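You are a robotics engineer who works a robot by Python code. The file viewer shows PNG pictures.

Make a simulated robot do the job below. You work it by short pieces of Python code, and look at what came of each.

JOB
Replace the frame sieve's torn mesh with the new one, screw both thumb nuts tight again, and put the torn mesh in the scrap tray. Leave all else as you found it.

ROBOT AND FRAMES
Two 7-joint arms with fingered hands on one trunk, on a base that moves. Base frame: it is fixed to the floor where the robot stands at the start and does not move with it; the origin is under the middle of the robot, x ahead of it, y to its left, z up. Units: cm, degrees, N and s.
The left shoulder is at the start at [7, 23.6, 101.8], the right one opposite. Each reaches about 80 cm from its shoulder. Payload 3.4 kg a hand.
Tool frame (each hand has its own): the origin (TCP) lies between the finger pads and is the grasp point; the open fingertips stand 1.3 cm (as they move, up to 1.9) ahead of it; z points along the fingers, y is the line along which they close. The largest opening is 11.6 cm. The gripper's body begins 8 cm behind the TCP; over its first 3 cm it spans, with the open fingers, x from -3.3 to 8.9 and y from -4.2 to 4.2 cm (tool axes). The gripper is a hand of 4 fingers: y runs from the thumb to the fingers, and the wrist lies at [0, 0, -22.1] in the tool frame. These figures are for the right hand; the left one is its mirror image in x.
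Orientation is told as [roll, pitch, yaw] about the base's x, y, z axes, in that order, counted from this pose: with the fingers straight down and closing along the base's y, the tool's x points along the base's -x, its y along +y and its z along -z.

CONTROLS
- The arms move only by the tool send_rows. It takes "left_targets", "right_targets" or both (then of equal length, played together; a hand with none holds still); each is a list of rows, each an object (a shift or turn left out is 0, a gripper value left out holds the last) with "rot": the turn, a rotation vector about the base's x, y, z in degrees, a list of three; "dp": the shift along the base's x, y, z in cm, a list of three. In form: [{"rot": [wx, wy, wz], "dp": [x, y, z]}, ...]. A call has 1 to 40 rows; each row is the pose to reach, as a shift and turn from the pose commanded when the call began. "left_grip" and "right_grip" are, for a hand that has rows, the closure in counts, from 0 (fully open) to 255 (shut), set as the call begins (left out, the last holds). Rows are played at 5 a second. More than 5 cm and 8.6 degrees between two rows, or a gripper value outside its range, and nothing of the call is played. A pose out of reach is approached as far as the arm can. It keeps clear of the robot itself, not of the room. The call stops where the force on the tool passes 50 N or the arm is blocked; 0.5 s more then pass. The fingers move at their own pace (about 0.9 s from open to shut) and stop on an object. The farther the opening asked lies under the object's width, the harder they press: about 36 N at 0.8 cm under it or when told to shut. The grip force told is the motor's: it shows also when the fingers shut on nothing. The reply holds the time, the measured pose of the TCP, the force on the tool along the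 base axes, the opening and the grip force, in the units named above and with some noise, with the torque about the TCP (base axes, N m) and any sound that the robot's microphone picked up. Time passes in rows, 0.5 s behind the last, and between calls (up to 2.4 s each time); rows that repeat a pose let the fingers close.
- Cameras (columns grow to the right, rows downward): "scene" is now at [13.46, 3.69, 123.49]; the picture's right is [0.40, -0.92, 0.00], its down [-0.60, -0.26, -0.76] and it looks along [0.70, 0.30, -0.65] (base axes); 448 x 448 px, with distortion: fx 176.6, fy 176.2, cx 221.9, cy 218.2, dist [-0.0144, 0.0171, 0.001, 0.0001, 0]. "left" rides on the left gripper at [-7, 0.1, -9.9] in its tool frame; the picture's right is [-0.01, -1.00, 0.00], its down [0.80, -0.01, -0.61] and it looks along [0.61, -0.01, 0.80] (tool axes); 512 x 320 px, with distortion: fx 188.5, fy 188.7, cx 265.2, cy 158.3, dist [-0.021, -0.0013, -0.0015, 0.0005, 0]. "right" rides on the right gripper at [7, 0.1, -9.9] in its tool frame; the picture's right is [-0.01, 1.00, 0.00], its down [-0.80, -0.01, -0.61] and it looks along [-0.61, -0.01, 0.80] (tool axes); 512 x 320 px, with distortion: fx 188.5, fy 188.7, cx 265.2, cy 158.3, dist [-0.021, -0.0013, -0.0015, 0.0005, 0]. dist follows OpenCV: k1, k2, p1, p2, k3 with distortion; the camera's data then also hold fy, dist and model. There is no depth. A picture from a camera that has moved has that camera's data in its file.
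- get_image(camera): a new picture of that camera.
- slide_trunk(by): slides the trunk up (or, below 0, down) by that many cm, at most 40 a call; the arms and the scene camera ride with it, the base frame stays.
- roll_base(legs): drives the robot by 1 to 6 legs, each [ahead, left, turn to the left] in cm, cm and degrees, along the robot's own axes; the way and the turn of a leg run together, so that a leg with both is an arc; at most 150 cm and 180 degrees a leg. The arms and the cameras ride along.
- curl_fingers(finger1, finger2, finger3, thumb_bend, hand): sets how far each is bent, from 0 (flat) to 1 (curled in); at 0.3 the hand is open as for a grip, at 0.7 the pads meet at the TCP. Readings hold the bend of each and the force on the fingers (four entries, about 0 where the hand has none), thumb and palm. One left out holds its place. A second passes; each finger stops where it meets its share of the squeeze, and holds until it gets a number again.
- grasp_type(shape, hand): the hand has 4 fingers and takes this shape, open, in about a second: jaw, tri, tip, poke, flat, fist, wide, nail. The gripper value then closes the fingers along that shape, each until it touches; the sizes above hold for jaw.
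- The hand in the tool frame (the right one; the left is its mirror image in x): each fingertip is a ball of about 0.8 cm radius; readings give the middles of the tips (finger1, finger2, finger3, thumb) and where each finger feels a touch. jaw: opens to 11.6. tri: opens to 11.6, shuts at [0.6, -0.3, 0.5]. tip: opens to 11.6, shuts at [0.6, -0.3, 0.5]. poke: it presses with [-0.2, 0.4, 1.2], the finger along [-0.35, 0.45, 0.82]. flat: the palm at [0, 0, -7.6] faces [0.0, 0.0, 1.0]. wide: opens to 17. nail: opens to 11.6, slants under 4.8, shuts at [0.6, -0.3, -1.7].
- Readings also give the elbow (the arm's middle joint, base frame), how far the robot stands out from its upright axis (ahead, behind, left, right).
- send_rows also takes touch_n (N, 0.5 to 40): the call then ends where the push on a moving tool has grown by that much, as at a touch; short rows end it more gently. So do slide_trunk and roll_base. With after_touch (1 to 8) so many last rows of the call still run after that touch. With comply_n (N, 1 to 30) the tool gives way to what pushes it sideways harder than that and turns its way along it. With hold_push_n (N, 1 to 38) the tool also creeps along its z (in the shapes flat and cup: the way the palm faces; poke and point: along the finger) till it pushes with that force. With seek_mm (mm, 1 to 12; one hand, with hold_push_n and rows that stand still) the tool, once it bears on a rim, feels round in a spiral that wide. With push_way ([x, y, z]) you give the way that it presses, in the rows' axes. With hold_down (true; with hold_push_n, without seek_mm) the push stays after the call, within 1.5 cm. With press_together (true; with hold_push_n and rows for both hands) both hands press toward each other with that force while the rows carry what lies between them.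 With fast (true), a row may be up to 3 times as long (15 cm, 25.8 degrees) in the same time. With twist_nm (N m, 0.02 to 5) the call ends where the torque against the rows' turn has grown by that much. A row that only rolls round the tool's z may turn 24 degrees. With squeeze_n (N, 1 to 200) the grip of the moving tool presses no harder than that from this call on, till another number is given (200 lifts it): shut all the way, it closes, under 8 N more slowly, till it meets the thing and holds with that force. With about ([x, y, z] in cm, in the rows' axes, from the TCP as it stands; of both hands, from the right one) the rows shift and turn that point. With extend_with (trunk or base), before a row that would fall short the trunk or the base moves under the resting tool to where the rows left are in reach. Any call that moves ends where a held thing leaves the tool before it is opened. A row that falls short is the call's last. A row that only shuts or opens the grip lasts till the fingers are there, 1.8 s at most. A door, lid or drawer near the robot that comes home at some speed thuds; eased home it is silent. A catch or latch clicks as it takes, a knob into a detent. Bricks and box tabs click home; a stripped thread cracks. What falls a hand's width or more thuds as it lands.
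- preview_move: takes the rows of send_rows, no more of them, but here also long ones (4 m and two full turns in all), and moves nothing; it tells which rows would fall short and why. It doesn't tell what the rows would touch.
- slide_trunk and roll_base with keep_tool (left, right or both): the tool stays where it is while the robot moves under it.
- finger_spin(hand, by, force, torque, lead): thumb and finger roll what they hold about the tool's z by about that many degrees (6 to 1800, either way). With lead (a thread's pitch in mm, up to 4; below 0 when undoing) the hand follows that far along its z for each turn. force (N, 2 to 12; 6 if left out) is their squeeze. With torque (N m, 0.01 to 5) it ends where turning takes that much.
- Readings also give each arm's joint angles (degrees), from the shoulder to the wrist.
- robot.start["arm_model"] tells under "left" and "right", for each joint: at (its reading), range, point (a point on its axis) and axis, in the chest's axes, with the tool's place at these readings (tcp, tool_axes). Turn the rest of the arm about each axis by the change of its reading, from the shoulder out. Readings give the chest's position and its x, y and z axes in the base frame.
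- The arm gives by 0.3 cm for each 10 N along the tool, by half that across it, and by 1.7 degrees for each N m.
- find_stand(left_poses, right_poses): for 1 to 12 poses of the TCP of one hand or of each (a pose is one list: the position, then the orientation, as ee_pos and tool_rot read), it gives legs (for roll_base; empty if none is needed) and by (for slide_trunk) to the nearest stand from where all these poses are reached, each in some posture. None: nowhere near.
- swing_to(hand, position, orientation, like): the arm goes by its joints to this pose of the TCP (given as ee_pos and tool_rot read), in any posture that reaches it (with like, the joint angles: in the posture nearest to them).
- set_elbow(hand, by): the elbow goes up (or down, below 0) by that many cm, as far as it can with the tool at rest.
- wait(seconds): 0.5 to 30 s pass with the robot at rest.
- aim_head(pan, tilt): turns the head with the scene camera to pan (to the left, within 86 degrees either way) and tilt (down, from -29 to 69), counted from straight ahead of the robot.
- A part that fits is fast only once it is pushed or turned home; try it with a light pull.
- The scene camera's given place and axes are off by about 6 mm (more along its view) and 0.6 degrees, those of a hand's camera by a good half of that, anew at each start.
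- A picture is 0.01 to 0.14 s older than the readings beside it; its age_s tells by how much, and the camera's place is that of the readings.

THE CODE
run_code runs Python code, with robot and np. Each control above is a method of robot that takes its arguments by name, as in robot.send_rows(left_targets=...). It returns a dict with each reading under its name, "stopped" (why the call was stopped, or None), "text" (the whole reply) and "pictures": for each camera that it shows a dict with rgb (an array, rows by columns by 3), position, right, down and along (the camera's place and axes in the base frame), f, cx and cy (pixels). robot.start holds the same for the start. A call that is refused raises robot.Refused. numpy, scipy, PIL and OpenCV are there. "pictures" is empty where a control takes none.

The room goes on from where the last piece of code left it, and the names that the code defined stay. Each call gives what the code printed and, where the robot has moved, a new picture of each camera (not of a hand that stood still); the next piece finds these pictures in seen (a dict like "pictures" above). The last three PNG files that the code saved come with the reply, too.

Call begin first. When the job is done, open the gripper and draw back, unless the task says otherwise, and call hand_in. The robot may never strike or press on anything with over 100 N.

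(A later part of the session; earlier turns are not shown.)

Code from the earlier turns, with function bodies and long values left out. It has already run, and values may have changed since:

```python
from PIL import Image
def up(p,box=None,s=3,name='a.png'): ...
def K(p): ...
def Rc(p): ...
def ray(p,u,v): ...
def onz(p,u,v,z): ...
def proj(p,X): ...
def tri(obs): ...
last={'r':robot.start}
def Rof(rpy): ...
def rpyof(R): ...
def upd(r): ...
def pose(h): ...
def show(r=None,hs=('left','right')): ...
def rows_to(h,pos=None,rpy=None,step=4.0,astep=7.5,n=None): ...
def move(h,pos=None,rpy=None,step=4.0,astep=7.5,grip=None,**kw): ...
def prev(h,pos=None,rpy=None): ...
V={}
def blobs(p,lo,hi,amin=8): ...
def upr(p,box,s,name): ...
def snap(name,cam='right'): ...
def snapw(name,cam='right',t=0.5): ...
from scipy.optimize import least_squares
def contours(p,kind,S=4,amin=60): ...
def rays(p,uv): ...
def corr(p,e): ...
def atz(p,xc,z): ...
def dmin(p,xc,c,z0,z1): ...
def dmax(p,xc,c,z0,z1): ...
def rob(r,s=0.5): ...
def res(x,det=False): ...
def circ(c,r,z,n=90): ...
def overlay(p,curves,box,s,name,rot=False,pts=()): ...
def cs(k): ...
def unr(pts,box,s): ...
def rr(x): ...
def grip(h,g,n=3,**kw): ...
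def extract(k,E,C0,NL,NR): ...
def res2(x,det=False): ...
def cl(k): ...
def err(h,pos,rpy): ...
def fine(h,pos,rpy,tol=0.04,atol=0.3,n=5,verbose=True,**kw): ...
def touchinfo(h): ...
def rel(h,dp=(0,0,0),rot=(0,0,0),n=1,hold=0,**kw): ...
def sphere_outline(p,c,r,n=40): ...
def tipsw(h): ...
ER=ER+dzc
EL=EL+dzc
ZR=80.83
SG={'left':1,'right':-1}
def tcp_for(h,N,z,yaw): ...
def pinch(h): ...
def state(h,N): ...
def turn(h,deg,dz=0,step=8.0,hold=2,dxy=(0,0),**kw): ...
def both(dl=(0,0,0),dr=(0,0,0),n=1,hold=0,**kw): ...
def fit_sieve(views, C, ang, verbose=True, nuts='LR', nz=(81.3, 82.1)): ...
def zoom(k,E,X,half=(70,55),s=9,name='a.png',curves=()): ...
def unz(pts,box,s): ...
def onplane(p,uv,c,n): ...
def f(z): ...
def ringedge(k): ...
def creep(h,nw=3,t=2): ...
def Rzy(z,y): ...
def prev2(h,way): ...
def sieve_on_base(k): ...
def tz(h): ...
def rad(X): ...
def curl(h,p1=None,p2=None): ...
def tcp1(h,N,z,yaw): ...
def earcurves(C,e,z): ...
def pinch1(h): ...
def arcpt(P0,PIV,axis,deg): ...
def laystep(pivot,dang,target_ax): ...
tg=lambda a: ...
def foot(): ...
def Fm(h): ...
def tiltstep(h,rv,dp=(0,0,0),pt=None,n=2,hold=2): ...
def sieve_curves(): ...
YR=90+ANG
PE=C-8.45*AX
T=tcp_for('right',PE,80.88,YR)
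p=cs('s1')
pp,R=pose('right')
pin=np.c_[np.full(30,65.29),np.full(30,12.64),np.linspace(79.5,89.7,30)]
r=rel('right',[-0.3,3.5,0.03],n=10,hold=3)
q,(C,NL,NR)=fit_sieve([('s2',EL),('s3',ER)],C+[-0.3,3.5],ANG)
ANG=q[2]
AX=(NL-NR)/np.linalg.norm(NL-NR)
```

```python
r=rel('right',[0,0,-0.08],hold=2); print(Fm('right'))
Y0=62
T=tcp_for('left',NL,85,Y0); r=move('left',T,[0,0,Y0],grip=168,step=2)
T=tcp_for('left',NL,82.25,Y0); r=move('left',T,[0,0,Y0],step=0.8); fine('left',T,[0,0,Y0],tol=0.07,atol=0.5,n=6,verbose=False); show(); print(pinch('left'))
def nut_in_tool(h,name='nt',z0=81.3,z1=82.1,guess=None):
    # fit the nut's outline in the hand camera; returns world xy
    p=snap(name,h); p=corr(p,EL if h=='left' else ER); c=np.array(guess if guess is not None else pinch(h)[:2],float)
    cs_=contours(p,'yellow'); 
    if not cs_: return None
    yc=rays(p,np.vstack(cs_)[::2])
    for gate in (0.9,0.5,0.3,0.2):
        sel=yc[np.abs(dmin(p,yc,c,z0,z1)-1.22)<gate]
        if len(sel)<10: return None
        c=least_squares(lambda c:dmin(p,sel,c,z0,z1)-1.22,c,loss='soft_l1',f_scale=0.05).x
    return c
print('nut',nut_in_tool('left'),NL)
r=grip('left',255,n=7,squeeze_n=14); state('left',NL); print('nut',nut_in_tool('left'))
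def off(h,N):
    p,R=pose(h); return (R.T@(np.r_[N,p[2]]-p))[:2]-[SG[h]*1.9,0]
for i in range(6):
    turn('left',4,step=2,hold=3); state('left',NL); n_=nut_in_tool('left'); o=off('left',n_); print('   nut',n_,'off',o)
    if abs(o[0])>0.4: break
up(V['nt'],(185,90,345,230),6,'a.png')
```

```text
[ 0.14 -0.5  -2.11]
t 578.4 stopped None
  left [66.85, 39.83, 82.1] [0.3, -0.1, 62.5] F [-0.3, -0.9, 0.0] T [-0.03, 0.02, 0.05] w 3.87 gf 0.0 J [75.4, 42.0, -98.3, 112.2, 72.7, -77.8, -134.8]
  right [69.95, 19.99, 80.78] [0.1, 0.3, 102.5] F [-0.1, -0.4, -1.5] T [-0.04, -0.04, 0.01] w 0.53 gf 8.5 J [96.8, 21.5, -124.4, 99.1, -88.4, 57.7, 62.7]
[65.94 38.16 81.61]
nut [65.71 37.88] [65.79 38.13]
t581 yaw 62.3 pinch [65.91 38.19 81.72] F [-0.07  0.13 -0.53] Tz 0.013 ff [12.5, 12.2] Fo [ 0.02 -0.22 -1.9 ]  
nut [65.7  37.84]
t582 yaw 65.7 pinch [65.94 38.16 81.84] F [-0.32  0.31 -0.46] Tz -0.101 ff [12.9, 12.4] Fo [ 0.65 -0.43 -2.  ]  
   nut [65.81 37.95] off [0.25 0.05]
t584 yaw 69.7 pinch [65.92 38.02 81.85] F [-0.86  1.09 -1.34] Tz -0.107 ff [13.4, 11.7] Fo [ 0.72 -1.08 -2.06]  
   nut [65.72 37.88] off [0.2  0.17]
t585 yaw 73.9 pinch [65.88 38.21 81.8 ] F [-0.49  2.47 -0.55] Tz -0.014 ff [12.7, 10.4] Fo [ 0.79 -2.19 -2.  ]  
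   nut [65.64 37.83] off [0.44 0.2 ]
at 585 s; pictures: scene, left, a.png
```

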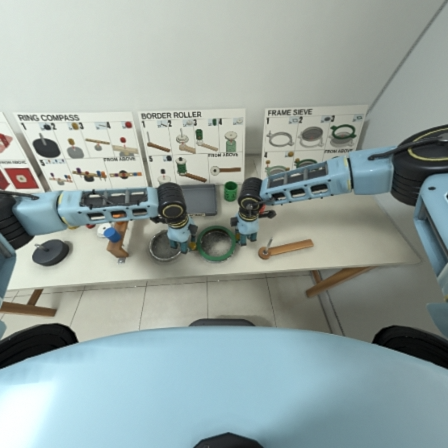

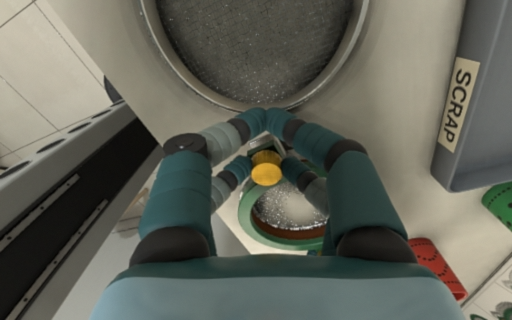

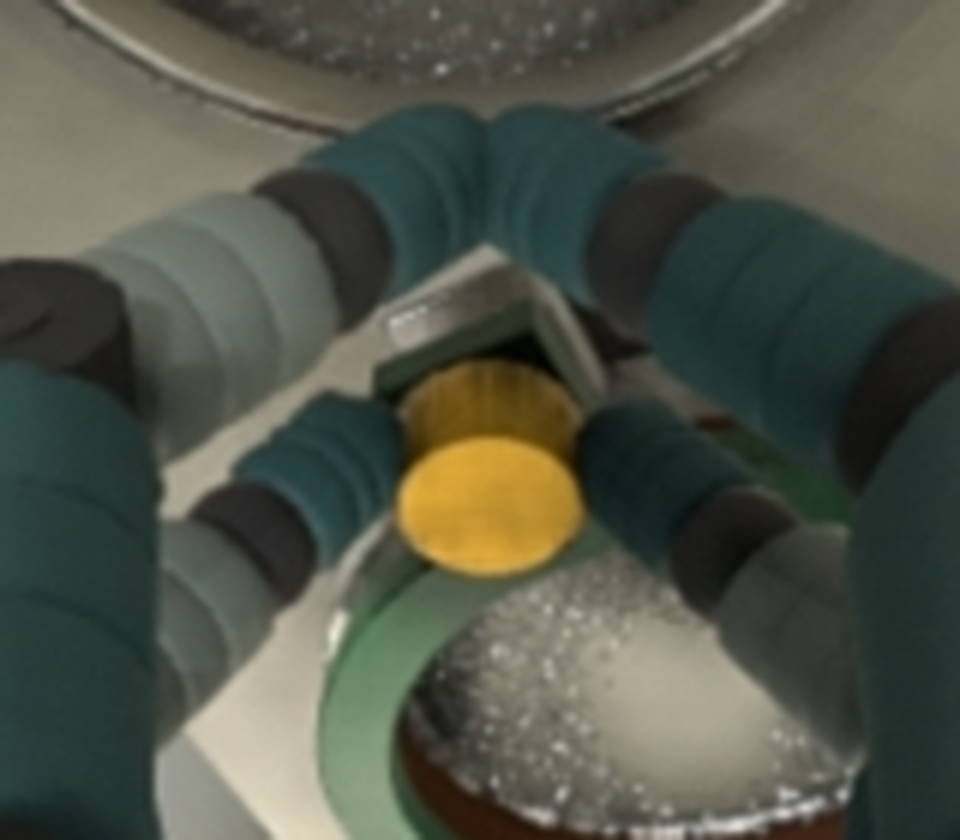

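```python
def nut_top(h,ztop=82.3,name='nt',guess=None,p=None,verbose=False):
    if p is None: p=snap(name,h)
    p=corr(p,EL if h=='left' else ER); c=np.array(guess if guess is not None else pinch(h)[:2],float)
    cs_=contours(p,'yellow')
    if not cs_: return None
    yc=rays(p,np.vstack(cs_)[::2])
    def dist(yc,c):
        a=np.linalg.norm(atz(p,yc,ztop)-c,axis=1)-1.08; b=dmin(p,yc,c,ztop-1.2,ztop-0.2)-1.24
        return np.minimum(a,b)
    for gate in (0.9,0.5,0.3,0.15):
        d=c-p['position'][:2]; d/=np.linalg.norm(d)
        far=((atz(p,yc,ztop-0.2)-c)@d)>-0.35
        sel=yc[(np.abs(dist(yc,c))<gate)&far]
        if len(sel)<10: return None
        s=least_squares(lambda c:dist(sel,c),c,loss='soft_l1',f_scale=0.04); c=s.x
    if verbose: print(len(sel),np.median(np.abs(s.fun)))
    return c
print(nut_top('left',p=V['s2'],guess=NL,verbose=True),NL)
print(nut_top('left',p=V['f5'],guess=[65.08,36.03],verbose=True),[65.08,36.03])
n_=nut_top('left',verbose=True); print(n_,off('left',n_),pinch('left'))
for i in range(8):
    n_=nut_top('left'); p_,R_=pose('left'); d=n_-(p_+R_@[1.9,0,0])[:2]; d=np.clip(d*0.8,-0.25,0.25)
    turn('left',8,step=4,hold=3,dxy=d); state('left',NL); n_=nut_top('left'); o=off('left',n_); print('   nut',n_,'off',o)
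    if abs(o[0])>0.45: break
up(V['nt'],(185,90,345,230),6,'a.png')
```

```text
64 0.02623915569014723
[65.76 38.18] [65.79 38.13]
95 0.01275964191903789
[65.03 36.08] [65.08, 36.03]
98 0.03815840324640474
[65.63 37.84] [0.43 0.21] [65.88 38.21 81.8 ]
t586 yaw 81.9 pinch [65.63 37.98 81.88] F [-1.47  5.2  -0.33] Tz -0.117 ff [14.3, 10.4] Fo [ 1.87 -4.77 -2.1 ]  
   nut [65.4  37.57] off [0.44 0.2 ]
t587 yaw 89.8 pinch [65.31 37.83 81.87] F [-2.18  6.44 -0.23] Tz -0.128 ff [13.7, 9.7] Fo [ 2.34 -5.63 -0.77]  
   nut [65.07 37.17] off [0.67 0.36]
at 587 s; pictures: scene, left, a.png
```

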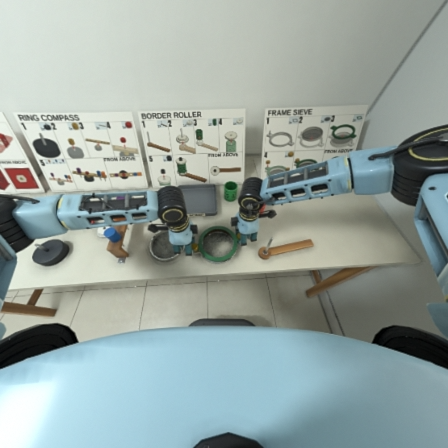

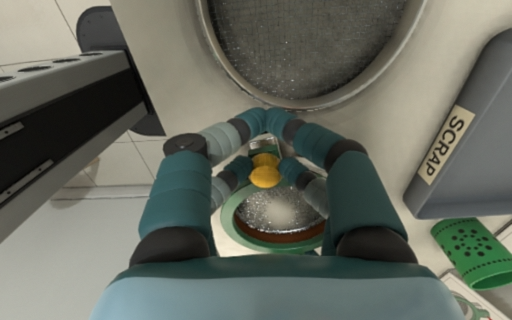

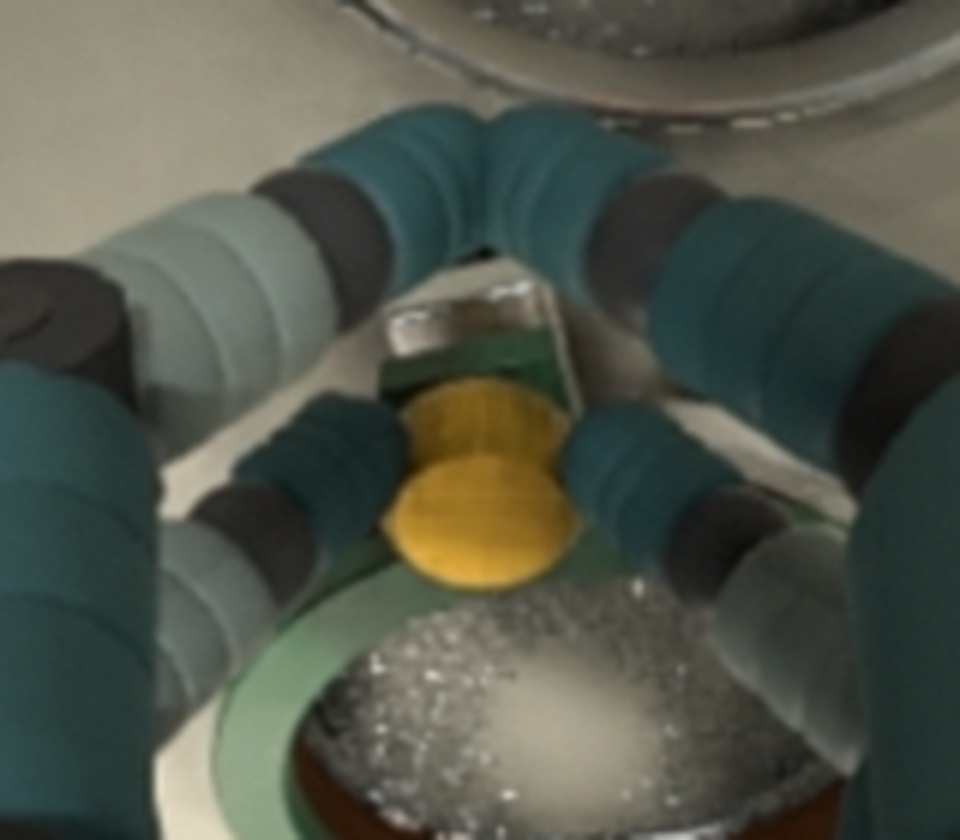

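```python
r=grip('left',168,n=5); show(); touchinfo('right'); print(pinch('right'))
r=rel('left',(0,0,3),n=2); r=move('left',tcp_for('left',[65.3,37.5],87,100),[0,0,100]); snapw('t0','left'); snap('t1')
q,(C,NL,NR)=fit_sieve([('t0',EL),('t1',ER)],C+[-0.3,-0.6],ANG+1); ANG=q[2]; AX=(NL-NR)/np.linalg.norm(NL-NR)
print(nut_top('left',p=V['t0'],guess=NL),'right pinch r',(C-pinch('right')[:2])@AX)
overlay(cs('t1'),sieve_curves(),(185,90,345,250),6,'a.png'); overlay(cl('t0'),sieve_curves(),(200,70,340,230),6,'b.png')
```

```text
t 588.6 stopped None
  left [65.43, 39.5, 82.23] [-0.1, 0.4, 89.9] F [0.1, -0.7, -0.6] T [0.01, 0.03, -0.01] w 3.9 gf 0.0 J [72.3, 43.1, -95.8, 115.5, 70.2, -79.3, -105.3]
  right [69.92, 19.9, 80.86] [0.0, 0.1, 102.5] F [-0.3, -0.7, -1.3] T [0.0, 0.0, -0.01] w 0.54 gf 8.8 J [96.8, 21.5, -124.4, 99.0, -88.3, 57.7, 62.5]
  ff [0.1, 7.1, 7.1, 0.1, 0.0, 0.0] tips [[1.89, 0.49, 0.54], [-1.88, 1.88, 0.37], [-1.86, -1.59, 0.34], [1.93, -0.59, 0.45]] mean [0.58, -2.1, -1.0]
  touch tool [None, [-1.91, 1.32, 0.33], [-1.74, -1.13, 0.36], None] world [None, [68.22, 21.48, 80.53], [70.65, 21.84, 80.5], None]
[69.37 21.72 80.5 ]
fit [67.41 29.37 14.14] n 692 mad 0.081 L [65.37 37.46] R [69.45 21.28]
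[65.33 37.48] right pinch r 7.885692221336471
at 591 s; pictures: scene, left, a.png, b.png
```

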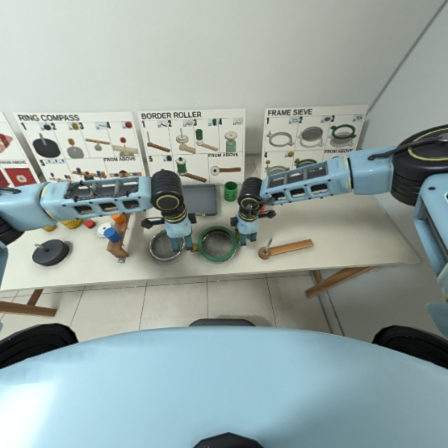

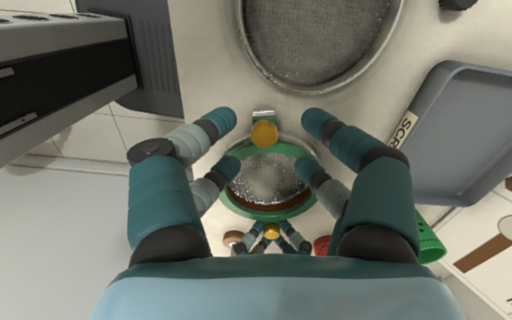

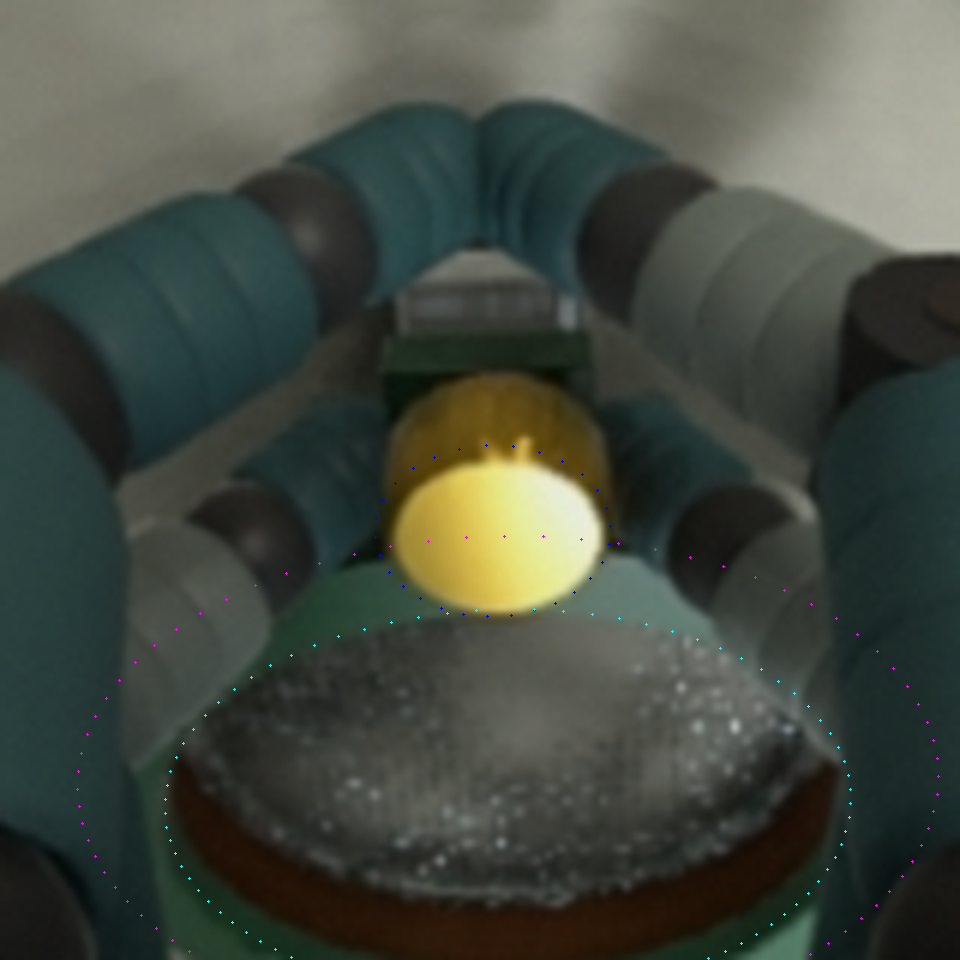

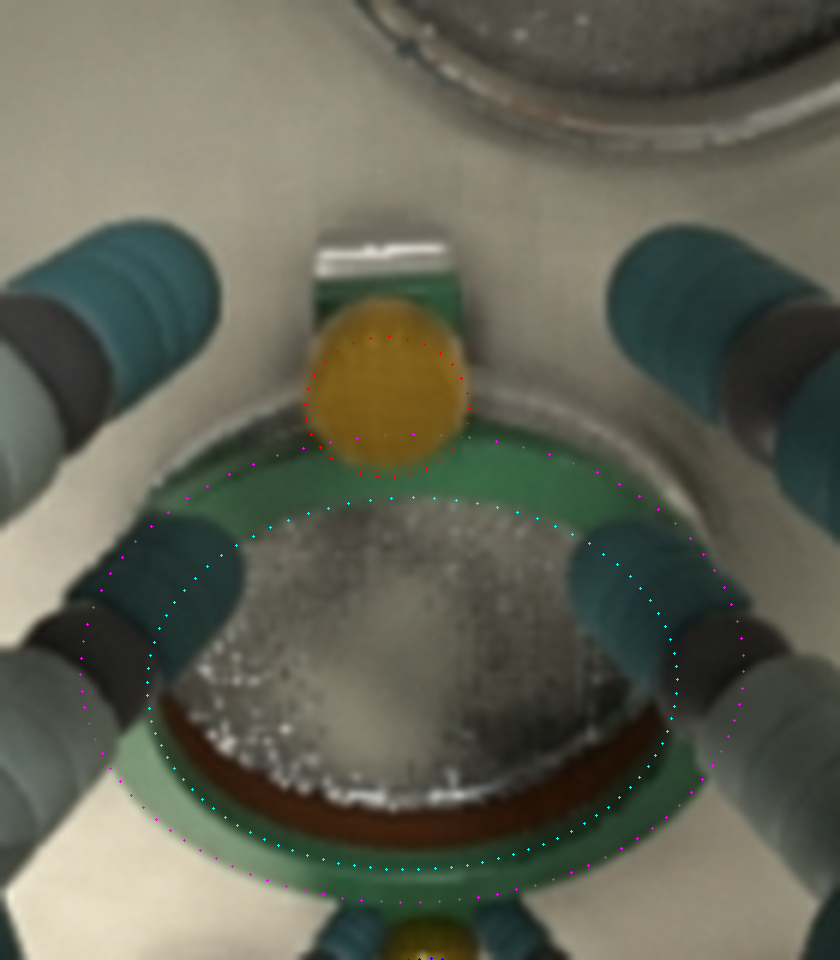

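```python
r=rel('right',[0,0,-0.1],hold=3,squeeze_n=20); r=grip('right',255,n=4,squeeze_n=20); show(r,['right']); touchinfo('right')
def center(h,N,z,yaw,tolx=0.06,toly=0.15,tolz=0.12,n=8,ztop=82.3,verbose=True,vis=True):
    for i in range(n):
        if vis:
            n_=nut_top(h,ztop,guess=N)
            if n_ is not None and np.linalg.norm(n_-N)<0.8: N=n_
        T=tcp_for(h,N,z,yaw); dp,rv=err(h,T,[0,0,yaw]); o=pose(h)[1].T@dp
        if abs(o[0])<tolx and abs(o[1])<toly and abs(o[2])<tolz and np.linalg.norm(rv)<0.9: break
        r=upd(robot.send_rows(**{h+'_targets':[{'dp':(dp*0.8).tolist(),'rot':(rv*0.8).tolist()}]*2}))
    if verbose: print(' centred',i,'off',o,'N',N)
    return N
Y0=97
r=move('left',tcp_for('left',NL,82.25,Y0),[0,0,Y0],step=1.0); NL=center('left',NL,82.25,Y0)
r=grip('left',255,n=6,squeeze_n=30); state('left',NL); n_=nut_top('left'); print(n_,off('left',n_)); snap('u0','left')
r=turn('left',10,step=2,hold=0,twist_nm=0.2); state('left',NL); n_=nut_top('left'); print(n_,off('left',n_)); snap('u1','left')
print(r['text'][-300:])
Image.fromarray(np.hstack([V['u0']['rgb'][130:200,230:300],V['u1']['rgb'][130:200,230:300]])).resize((1400,700),Image.LANCZOS).save('a.png')
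```

```text
t 592.6 stopped None
  right [69.88, 19.87, 80.76] [0.0, 0.1, 102.5] F [0.0, -0.7, 0.6] T [0.01, 0.04, -0.02] w 0.55 gf 20.4 J [96.7, 21.5, -124.4, 98.8, -88.3, 57.6, 62.4]
  ff [0.0, 16.9, 16.8, 0.0, 0.0, 0.0] tips [[1.86, 0.47, 0.45], [-1.96, 1.74, 0.37], [-1.86, -1.5, 0.42], [1.9, -0.51, 0.38]] mean [0.18, -1.19, 0.65]
  touch tool [None, [-1.83, 1.23, 0.3], [-1.81, -1.08, 0.37], None] world [None, [68.28, 21.39, 80.46], [70.54, 21.87, 80.39], None]
 centred 0 off [ 0.06 -0.05 -0.09] N [65.34 37.61]
t597 yaw 97.2 pinch [65.15 37.67 81.75] F [-0.05  0.07 -0.14] Tz -0.039 ff [26.4, 26.3] Fo [ 0.09 -0.9   0.84]  
[65.36 37.62] [ 0.08 -0.08]
t599 yaw 106.9 pinch [65.07 37.72 81.88] F [-1.2  4.9 -0.8] Tz -0.028 ff [25.4, 24.6] Fo [ 0.7 -1.8  0.6]  
[65.51 37.42] [ 0.42 -0.15]
el left (down, up): [-68.4, 25.6]
robot x, y, heading: [26.63, 26.97, 0.0]
stands out: [48.4, 26.3, 46.5, 38.5]
chest position: [27.13, 27.35, 117.77]
chest axes: [[1.0, 0.0002, -0.0028], [-0.0002, 1.0, -0.0004], [0.0028, 0.0004, 1.0]]
head pan, tilt: [0.1, 55.0]
stops so far: 1, the hardest at 88 N
at 599 s; pictures: scene, left, a.png
```

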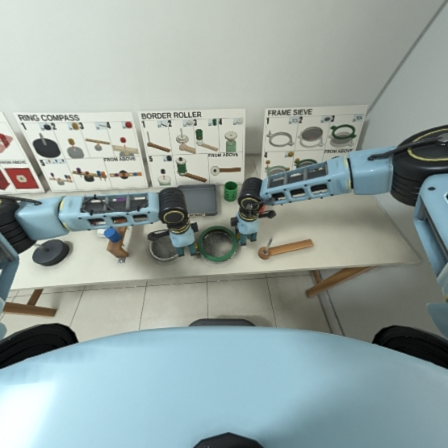

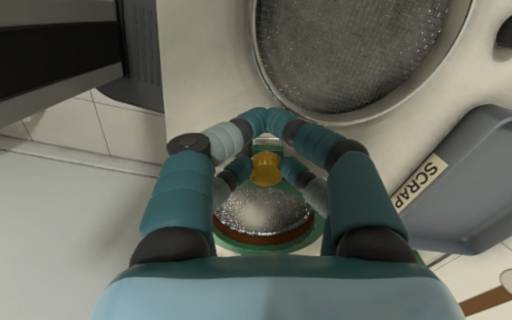

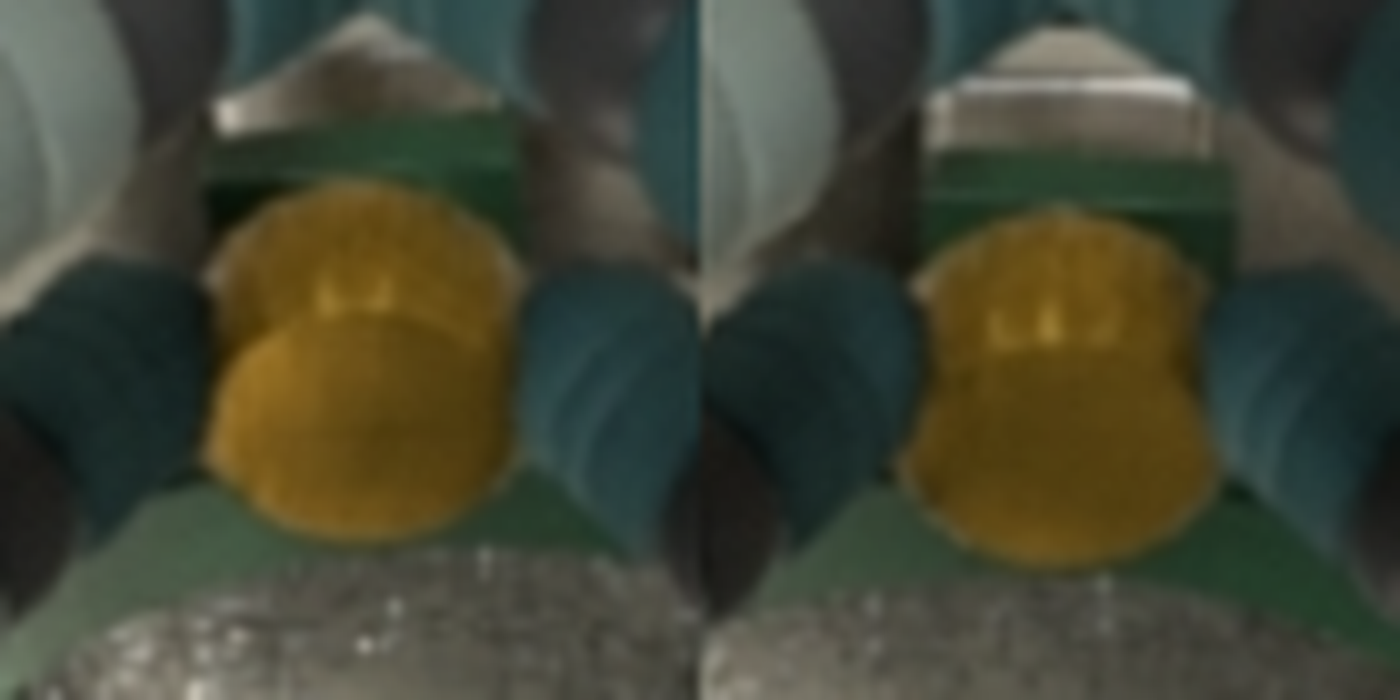

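```python
r=grip('left',168,n=4)
print(r['text'])
```

```text
clock: 600.4
left_ee_pos: [64.77, 39.53, 82.18]
left_tool_rot: [0.3, -0.5, 106.9]
left_ft_force: [0.3, 0.1, 0.9]
left_mean force: [-0.1, 1.07, -0.52]
left_wrist_torque: [-0.02, 0.01, 0.03]
left_width: 4.01
left_finger_force: 0.0
left_shape: jaw
left_bend: [0.57, 0.56, 0.56, 0.56]
left_finger forces: [0.0, 0.1, 0.0, 0.0, 0.0, 0.0]
left_fingertips: [[-1.94, 2.72, 0.38], [1.95, 2.76, 0.49], [1.92, -2.76, 0.56], [-1.88, -2.81, 0.37]]
left_joint angles: [71.4, 42.9, -95.2, 116.0, 69.8, -80.7, -87.7]
left_elbow: [54.6, 67.5, 110.35]
right_ee_pos: [69.88, 19.86, 80.76]
right_tool_rot: [0.0, 0.1, 102.5]
right_ft_force: [-1.0, -1.7, 0.8]
right_mean force: [0.56, -1.93, 0.67]
right_wrist_torque: [0.03, -0.02, 0.04]
right_width: 0.55
right_finger_force: 20.0
right_shape: jaw
right_bend: [0.72, 0.64, 0.65, 0.72]
right_finger forces: [0.0, 17.0, 17.3, 0.0, 0.0, 0.1]
right_fingertips: [[1.86, 0.47, 0.45], [-1.96, 1.74, 0.37], [-1.86, -1.5, 0.42], [1.9, -0.51, 0.38]]
right_touch: [-, [-1.92, 1.34, 0.43], [-1.76, -1.17, 0.38], -]
right_joint angles: [96.7, 21.5, -124.4, 98.8, -88.3, 57.6, 62.4]
right_elbow: [60.09, -4.13, 119.43]
left joints allow a turn about the tool's z of: [80.0, -280.0]
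trunk travel left (down, up): [-68.4, 25.6]
robot x, y, heading: [26.63, 26.97, 0.0]
stands out: [48.3, 26.3, 46.4, 38.5]
chest position: [27.13, 27.31, 117.77]
chest axes: [[1.0, 0.0003, -0.0029], [-0.0003, 1.0, -0.0001], [0.0029, 0.0001, 1.0]]
head pan, tilt: [0.1, 55.0]
stops so far: 1, the hardest at 88 N
at 600 s; pictures: scene, left
```

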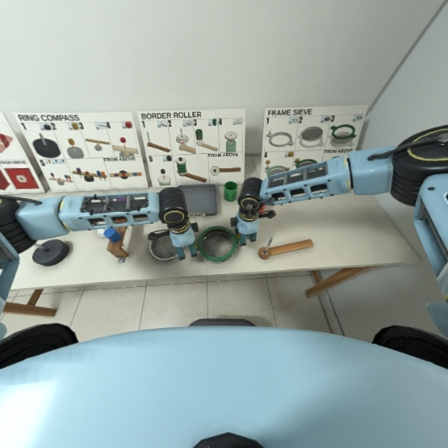

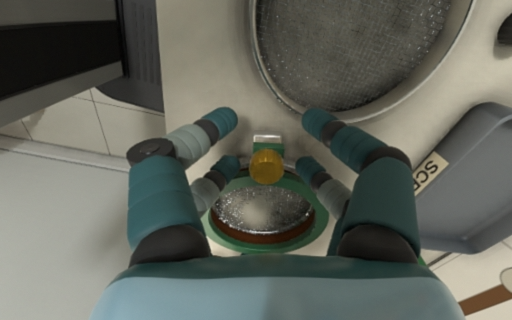

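```python
from PIL import Image
def avgsnap(name,cam,n=6):
    ims=[]
    for i in range(n):
        p=snap(name,cam); ims.append(p['rgb'].astype(float))
    p=dict(p); p['rgb']=np.clip(np.mean(ims,0),0,255).round().astype(np.uint8); V[name]=p
    return p
NL=center('left',np.array([65.4,37.5]),82.25,104)
p=avgsnap('k0','left')
print(last['r']['clock'], robot.get_image(camera='left').get('clock'))
def crop(p,box,s=10,gain=1.6):
    im=Image.fromarray(np.clip(p['rgb'].astype(float)*gain,0,255).astype(np.uint8)).crop(box)
    return im.resize((im.width*s,im.height*s),Image.BICUBIC)
crop(p,(230,130,302,202)).save('k0.png')
```

```text
centred 7 off [-0.19  0.1  -0.1 ] N [65.22 37.61]
604.9 None
at 605 s; pictures: scene, left, k0.png
```

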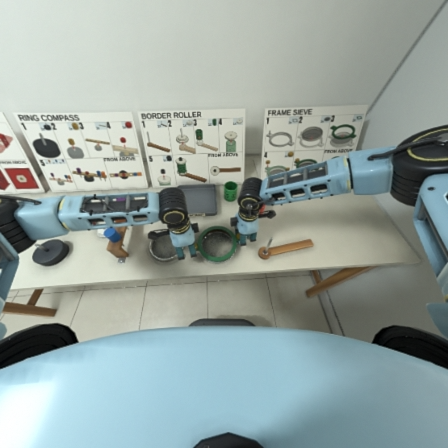

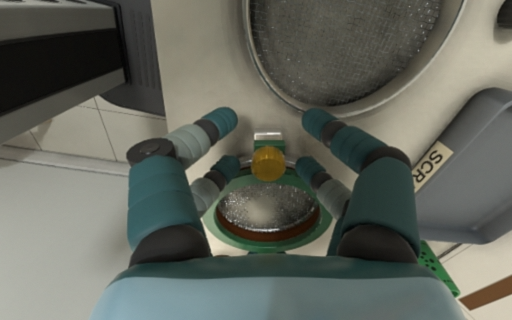

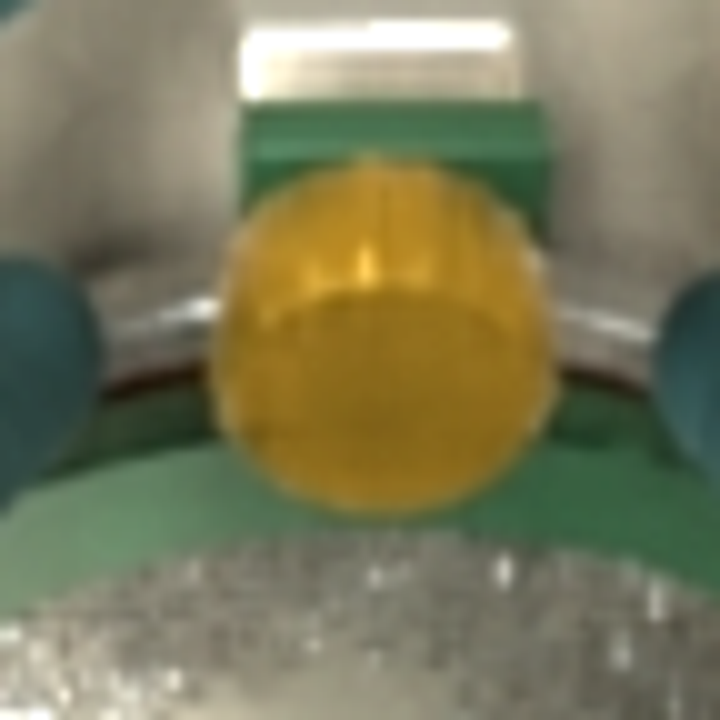

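```python
NL=center('left',NL,82.25,104,tolx=0.08,n=10)
pa=avgsnap('k0','left',8); print('off',off('left',nut_top('left',p=pa,guess=NL)))
r=grip('left',255,n=5,squeeze_n=30); state('left',NL)
pb=avgsnap('k1','left',4); N=nut_top('left',p=pb,guess=NL); print('N',N,'off',off('left',N))
r=turn('left',10,step=10/2,hold=0); state('left',N); print(r['left_ft_force'],r['left_wrist_torque'],r['right_ft_force'],r['right_wrist_torque'])
pc=avgsnap('k2','left',4); N=nut_top('left',p=pc,guess=NL); print('N',N,'off',off('left',N))
r=grip('left',168,n=4)
NL=center('left',N,82.25,104,tolx=0.08,n=10)
pd=avgsnap('k3','left',8)
def ncrop(p,N,h='left',s=8,w=30,z=81.9):
    u=proj(corr(p,EL if h=='left' else ER),np.array([[N[0],N[1],z]]))[0]
    im=Image.fromarray(np.clip(p['rgb'].astype(float)*1.6,0,255).astype(np.uint8))
    return im.resize((2*w*s,2*w*s),Image.BICUBIC,box=(u[0]+.5-w,u[1]+.5-w,u[0]+.5+w,u[1]+.5+w))
ims=[ncrop(p,nut_top('left',p=p,guess=NL)) for p in (pa,pb,pc,pd)]
W=Image.new('RGB',(960,960))
for i,im in enumerate(ims): W.paste(im,((i%2)*480,(i//2)*480))
W.save('k.png')
```

```text
centred 3 off [-0.03  0.05 -0.01] N [65.39 37.51]
off [-0.03  0.07]
t613 yaw 104.2 pinch [65.4  37.52 81.81] F [-0.7   0.08 -0.73] Tz -0.097 ff [26.6, 25.7] Fo [ 0.25 -0.48  0.46]  
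N [65.51 37.62] off [-0.07 -0.1 ]
t614 yaw 113.8 pinch [65.38 37.24 81.7 ] F [-0.1 -3.8 -2.9] Tz -0.094 ff [25.3, 25.4] Fo [0.3 4.2 0.3]  
[-0.1, -3.8, -2.9] [0.01, 0.03, -0.13] [0.3, 4.2, 0.3] [0.02, 0.01, 0.0]
N [65.25 37.71] off [-0.48 -0.07]
 centred 7 off [ 0.08 -0.12  0.09] N [65.35 37.57]
at 620 s; pictures: scene, k.png
```

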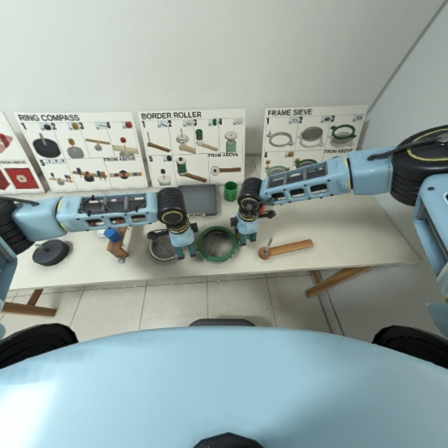

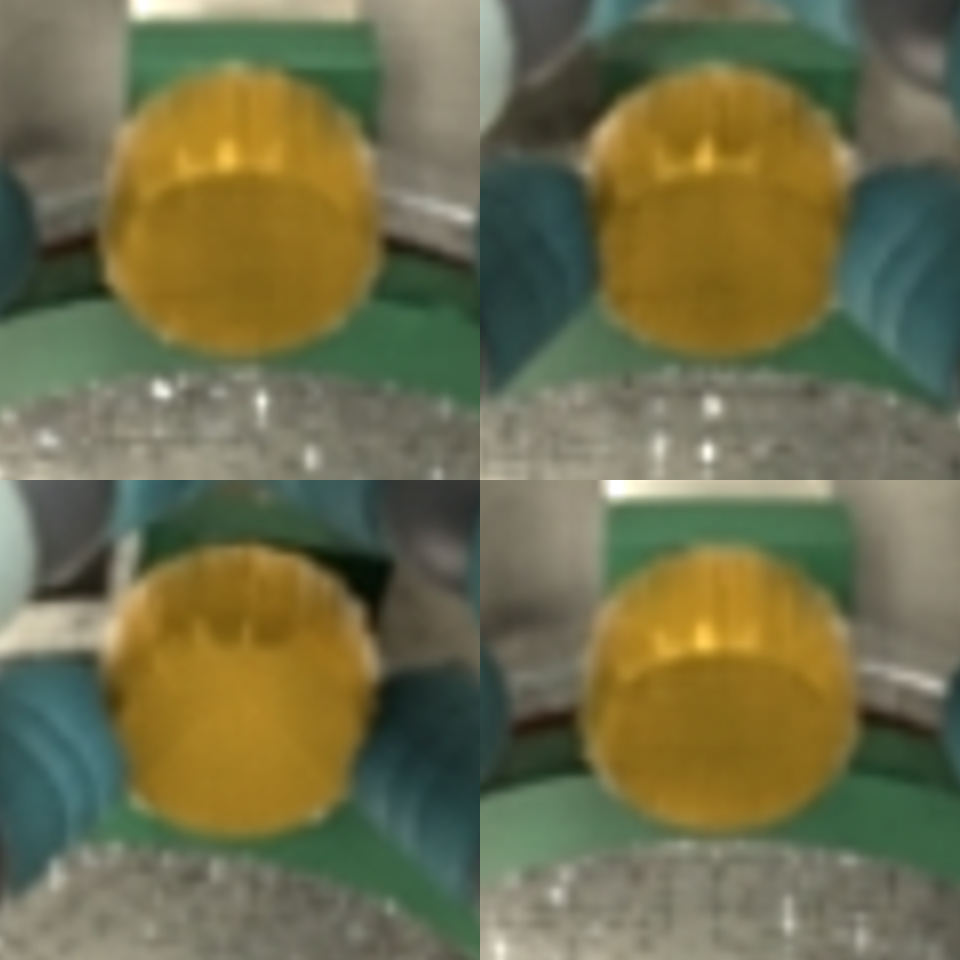

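```python
NL=center('left',NL,82.2,104,tolx=0.07,n=10)
r=grip('left',255,n=6,squeeze_n=200); state('left',NL); touchinfo('left'); print(r['left_width'],r['left_finger_force'])
pb=avgsnap('k1','left',4); N=nut_top('left',p=pb,guess=NL); print('N',N,'off',off('left',N))
r=turn('left',10,step=10/2,hold=0,twist_nm=0.12); state('left',N); print(r['text'])
pc=avgsnap('k2','left',4); N=nut_top('left',p=pc,guess=NL); print('N',N,'off',off('left',N))
def sheet(ps,N,h='left',name='k.png',s=8):
    ims=[]
    for p in ps:
        n_=nut_top(h,p=p,guess=N); ims.append(ncrop(p,N if n_ is None else n_,h,s))
    w=ims[0].width; cols=min(len(ims),2 if len(ims)<=4 else 3); W=Image.new('RGB',(w*cols,w*((len(ims)+cols-1)//cols)))
    for i,im in enumerate(ims): W.paste(im,((i%cols)*w,(i//cols)*w))
    W.save(name)
sheet([pb,pc],N)
```

```text
centred 1 off [-0.04  0.12 -0.01] N [65.2  37.56]
t623 yaw 104.1 pinch [65.37 37.61 81.79] F [-0.13  0.72 -0.27] Tz 0.130 ff [31.1, 31.7] Fo [-0.18  0.06  0.46]  
  ff [0.0, 31.1, 31.7, 0.0, 0.0, 0.0] tips [[-1.89, 0.52, 0.36], [1.85, 1.65, 0.39], [1.86, -1.69, 0.35], [-1.89, -0.19, 0.27]] mean [-0.13, 0.72, -0.27]
  touch tool [None, [1.93, 1.23, 0.46], [2.07, -1.16, 0.43], None] world [None, [64.17, 37.28, 81.7], [66.52, 37.73, 81.72], None]
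0.5 35.8
N [65.47 37.59] off [ 0.05 -0.11]
t624 yaw 112.6 pinch [65.23 37.76 81.84] F [-0.8  1.6 -0.9] Tz -0.079 ff [31.2, 30.2] Fo [ 1.3 -2.2  0.9]  stopped in row 2 (left hand): the torque grew by the amount asked; the commanded pose is now the measured one
clock: 624.5
left_ee_pos: [64.54, 39.53, 82.24]
left_tool_rot: [-0.1, -0.3, 112.6]
left_ft_force: [-0.8, 1.6, -0.9]
left_wrist_torque: [0.04, 0.02, -0.08]
left_width: 0.49
left_finger_force: 36.3
left_shape: jaw
left_bend: [0.71, 0.64, 0.65, 0.72]
left_finger forces: [0.0, 31.2, 30.2, 0.1, 0.0, 0.1]
left_fingertips: [[-1.89, 0.52, 0.36], [1.85, 1.65, 0.39], [1.87, -1.56, 0.39], [-1.89, -0.19, 0.27]]
left_touch: [-, [2.03, 1.21, 0.45], [1.99, -1.2, 0.42], -]
left_joint angles: [69.9, 43.3, -93.8, 116.9, 68.7, -81.5, -81.6]
left_elbow: [54.3, 67.4, 110.09]
right_ee_pos: [69.92, 19.85, 80.84]
right_tool_rot: [0.0, 0.1, 102.5]
right_ft_force: [1.3, -2.2, 0.9]
right_wrist_torque: [-0.02, 0.0, -0.02]
right_width: 0.55
right_finger_force: 19.9
right_shape: jaw
right_bend: [0.72, 0.64, 0.65, 0.72]
right_finger forces: [0.1, 17.1, 17.5, 0.1, 0.0, 0.1]
right_fingertips: [[1.86, 0.47, 0.45], [-1.96, 1.74, 0.37], [-1.86, -1.5, 0.42], [1.9, -0.51, 0.38]]
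right_touch: [-, [-1.89, 1.37, 0.44], [-1.73, -1.1, 0.45], -]
right_joint angles: [96.6, 21.5, -124.4, 98.7, -88.3, 57.6, 62.3]
right_elbow: [60.09, -4.13, 119.43]
left joints allow a turn about the tool's z of: [90.0, -280.0]
trunk travel left (down, up): [-68.5, 25.5]
robot x, y, heading: [26.63, 26.97, 0.0]
stands out: [48.4, 26.3, 46.5, 38.6]
chest position: [27.13, 27.33, 117.77]
chest axes: [[1.0, 0.0002, -0.0029], [-0.0002, 1.0, -0.0002], [0.0029, 0.0002, 1.0]]
head pan, tilt: [0.1, 55.0]
stops so far: 1, the hardest at 88 N
stopped in row 2 (left hand): the torque grew by the amount asked; the commanded pose is now the measured one
N [65.47 37.56] off [ 0.28 -0.1 ]
at 624 s; pictures: scene, left, k.png
```

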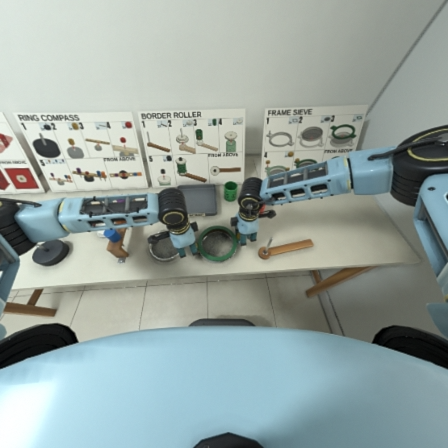

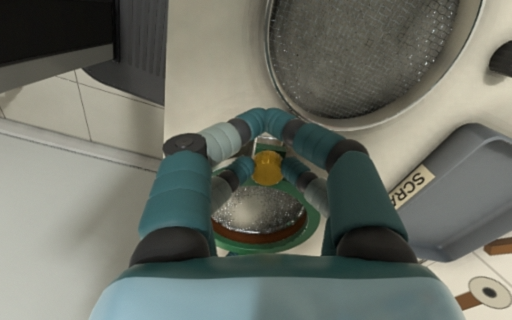

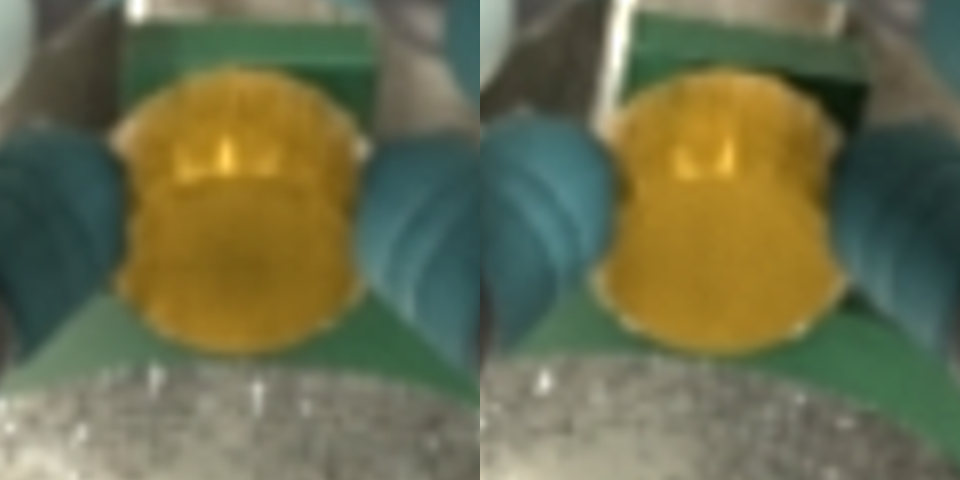

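```python
def ribs(p,N,h='left',z=81.45):
    # brightness of the nut's side against the world angle
    n_=nut_top(h,p=p,guess=N); n_=N if n_ is None else n_
    q=corr(p,EL if h=='left' else ER); d=q['position'][:2]-n_; a0=np.arctan2(d[1],d[0])
    a=a0+np.radians(np.arange(-42,42.1,1.0)); out=[]
    from scipy.ndimage import map_coordinates, gaussian_filter1d
    g=p['rgb'].astype(float)[...,:2].sum(2)
    for zz in np.linspace(z-0.35,z+0.35,6):
        P=np.c_[n_[0]+1.27*np.cos(a),n_[1]+1.27*np.sin(a),np.full(len(a),zz)]
        u=proj(q,P); out.append(map_coordinates(g,[u[:,1],u[:,0]],order=3))
    v=np.mean(out,0); v=v-gaussian_filter1d(v,9,mode='nearest'); w=np.hanning(len(v))
    res={}
    for k in (16,18,20,24):
        c=(v*w*np.exp(-1j*k*a)).sum()/w.sum(); res[k]=(round(abs(c),2),round((-np.degrees(np.angle(c))/k)%(360/k),1))
    return res
for nm,p in (('pa',pa),('pd',pd),('pb',pb),('pc',pc)): print(nm,ribs(p,NL))
def trial(deg,rows,T,z=82.2,yaw=100,**kw):
    global NL
    grip('left',168,n=3)
    NL=center('left',NL,z,yaw,tolx=0.07,n=10,verbose=False)
    p=avgsnap('k0','left',4); print(' ribs',ribs(p,NL))
    r=grip('left',255,n=5,squeeze_n=200); t0=r['left_wrist_torque'][2]
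    N=nut_top('left',guess=NL); o0=off('left',N)
    if T is not None: kw['twist_nm']=max(0.02,T+t0)
    r=turn('left',deg,step=deg/rows+1e-6,hold=0,**kw)
    N=nut_top('left',guess=NL)
    print(f'T {T} base {t0} end {r["left_wrist_torque"][2]} yaw {r["left_tool_rot"][2]} off {o0} -> {off("left",N)} F {r["left_ft_force"]}',r['stopped'])
trial(10,2,0.3)
trial(10,2,0.2)
grip('left',168,n=3)
```

```text
pa {16: (np.float64(1.9), np.float64(2.5)), 18: (np.float64(1.82), np.float64(13.2)), 20: (np.float64(1.6), np.float64(3.5)), 24: (np.float64(1.05), np.float64(4.5))}
pd {16: (np.float64(1.63), np.float64(3.3)), 18: (np.float64(1.59), np.float64(13.8)), 20: (np.float64(1.44), np.float64(4.0)), 24: (np.float64(0.93), np.float64(5.4))}
pb {16: (np.float64(0.49), np.float64(16.6)), 18: (np.float64(0.79), np.float64(6.2)), 20: (np.float64(0.91), np.float64(16.6)), 24: (np.float64(0.54), np.float64(3.1))}
pc {16: (np.float64(0.88), np.float64(10.8)), 18: (np.float64(1.31), np.float64(4.8)), 20: (np.float64(1.7), np.float64(16.5)), 24: (np.float64(1.13), np.float64(3.4))}
Traceback (most recent call last):
  File "code102", line 28, in <module>
    trial(10,2,0.3)
    ~~~~~^^^^^^^^^^
  File "code102", line 20, in trial
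    NL=center('left',NL,z,yaw,tolx=0.07,n=10,verbose=False)
  File "code97", line 10, in center
    r=upd(robot.send_rows(**{h+'_targets':[{'dp':(dp*0.8).tolist(),'rot':(rv*0.8).tolist()}]*2}))
          ~~~~~~~~~~~~~~~^^^^^^^^^^^^^^^^^^^^^^^^^^^^^^^^^^^^^^^^^^^^^^^^^^^^^^^^^^^^^^^^^^^^^^^
Refused: row 1 steps farther than a row can; nothing moved
at 626 s; pictures: scene, left
```

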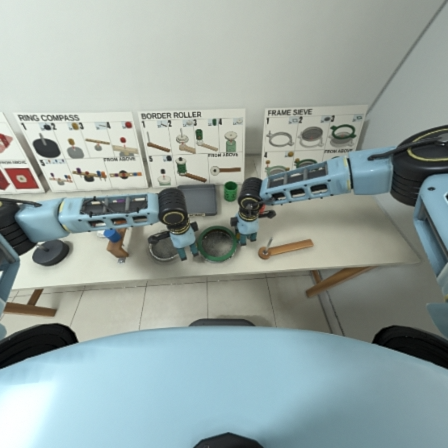

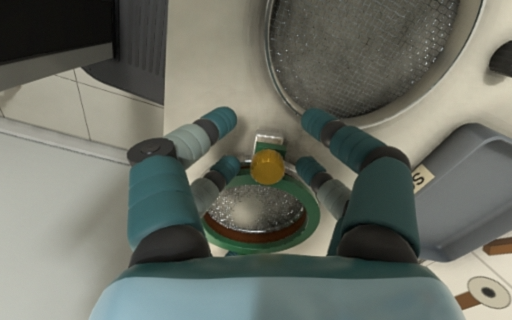

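```python
def yawof(h): return last['r'][h+'_tool_rot'][2]%360
def toyaw(h,yaw,**kw):
    d=yaw-yawof(h)
    if abs(d)>3: turn(h,d,hold=0,**kw)
def trial(deg,rows,T,z=82.2,yaw=104,**kw):
    global NL
    grip('left',168,n=3); toyaw('left',yaw)
    NL=center('left',NL,z,yaw,tolx=0.07,n=10,verbose=False)
    p=avgsnap('k0','left',4); print(' ribs',ribs(p,NL)[18]); KS.append(p)
    r=grip('left',255,n=5,squeeze_n=200); t0=r['left_wrist_torque'][2]
    N=nut_top('left',guess=NL); o0=off('left',N)
    if T is not None: kw['twist_nm']=max(0.02,T+t0)
    r=turn('left',deg,step=deg/rows+1e-6,hold=0,**kw)
    N=nut_top('left',guess=NL)
    print(f'T {T} base {t0} end {r["left_wrist_torque"][2]} yaw {r["left_tool_rot"][2]} off {o0} -> {off("left",N)} F {r["left_ft_force"]}',r['stopped'])
KS=[]
trial(10,2,0.3)
trial(10,2,0.2)
grip('left',168,n=3)
```

```text
ribs (np.float64(1.8), np.float64(12.5))
T 0.3 base -0.13 end -0.15 yaw 113.7 off [-0.16 -0.04] -> [0.23 0.11] F [-2.1, 3.9, -1.0] None
 ribs (np.float64(1.19), np.float64(10.0))
T 0.2 base -0.15 end -0.2 yaw 113.6 off [-0.03  0.18] -> [-0.05  0.1 ] F [-2.2, 4.3, -1.2] None
at 643 s; pictures: scene, left
```

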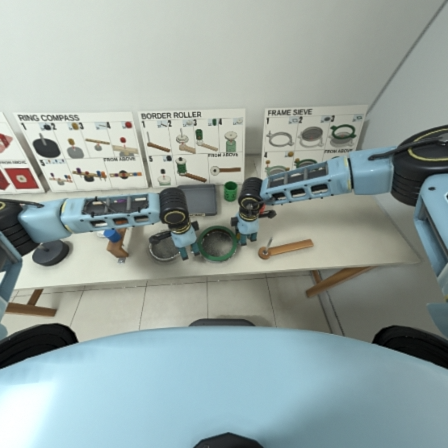

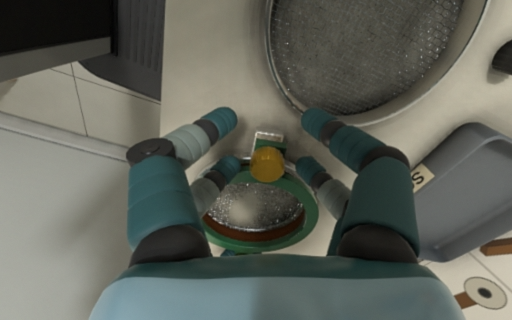

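```python
def stroke(h,N,total,step=7.0,verbose=True,gain=0.7,ztop=82.3,maxoff=0.6,dzper=0.0,pics=None):
    n=int(round(abs(total)/step)); d=total/n; out=[]
    for i in range(n):
        p=snap('st',h); n_=nut_top(h,ztop,p=p,guess=N)
        if n_ is not None and np.linalg.norm(n_-N)<0.8: N=n_
        o=off(h,N)
        if abs(o[0])>maxoff: print('offset too big',o); break
        R=pose(h)[1]; dxy=(R@np.array([o[0]*gain,0,0]))[:2]
        r=turn(h,d,step=8.5,hold=0,dxy=dxy,dz=dzper*d/360)
        F=np.array(r[h+'_ft_force']); T=np.array(r[h+'_wrist_torque']); pp,R=pose(h); dd=(pp[:2]-N)/100
        tz=T[2]+dd[0]*F[1]-dd[1]*F[0]; out.append(tz)
        if pics is not None: pics.append(avgsnap('st',h,3))
        if verbose: print(f' yaw {yawof(h):.1f} off {o} Tz {tz:.3f} Ftool {(R.T@F).round(1)} ff {r[h+"_finger forces"][1:3]} z {pp[2]:.2f}',r['stopped'] or '')
        if r['stopped']: break
    return N,out
toyaw('left',85); NL=center('left',NL,82.2,85,tolx=0.07,n=10)
r=grip('left',255,n=5,squeeze_n=200); state('left',NL)
PS=[avgsnap('st','left',3)]
NL,tz=stroke('left',NL,42,7,pics=PS)
sheet(PS[:6],NL,s=6)
for p in PS: print(ribs(p,NL)[18])
```

```text
centred 3 off [-0.04  0.06 -0.1 ] N [65.59 37.28]
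t648 yaw 85.4 pinch [65.59 37.39 81.63] F [ 0.18  0.16 -0.5 ] Tz 0.127 ff [32.2, 32.8] Fo [ 0.12 -0.75 -0.38]  
 yaw 91.6 off [-0.    0.03] Tz -0.175 Ftool [ 0.3 -0.3  2.7] ff [31.9, 31.2] z 82.26 
 yaw 98.3 off [ 0.01 -0.16] Tz -0.347 Ftool [0.8 1.6 1.6] ff [33.8, 31.9] z 82.25 
 yaw 105.2 off [-0.05 -0.06] Tz -0.300 Ftool [0.5 2.6 1.8] ff [36.7, 35.0] z 82.15 
 yaw 112.7 off [-0.02  0.03] Tz -0.082 Ftool [-2.7  0.2 -1.1] ff [30.4, 29.0] z 82.23 
 yaw 119.7 off [0.24 0.09] Tz -0.245 Ftool [-7.8 -0.9 -2.1] ff [32.5, 30.0] z 82.24 
 yaw 127.2 off [0.2 0.1] Tz 0.057 Ftool [-7.7 -0.5 -4.3] ff [0.0, 0.0] z 82.46 
(np.float64(2.89), np.float64(13.0))
(np.float64(0.51), np.float64(13.9))
(np.float64(0.59), np.float64(15.6))
(np.float64(0.4), np.float64(6.4))
(np.float64(0.47), np.float64(7.1))
(np.float64(0.76), np.float64(7.2))
(np.float64(1.02), np.float64(16.3))
at 653 s; pictures: scene, left, k.png
```

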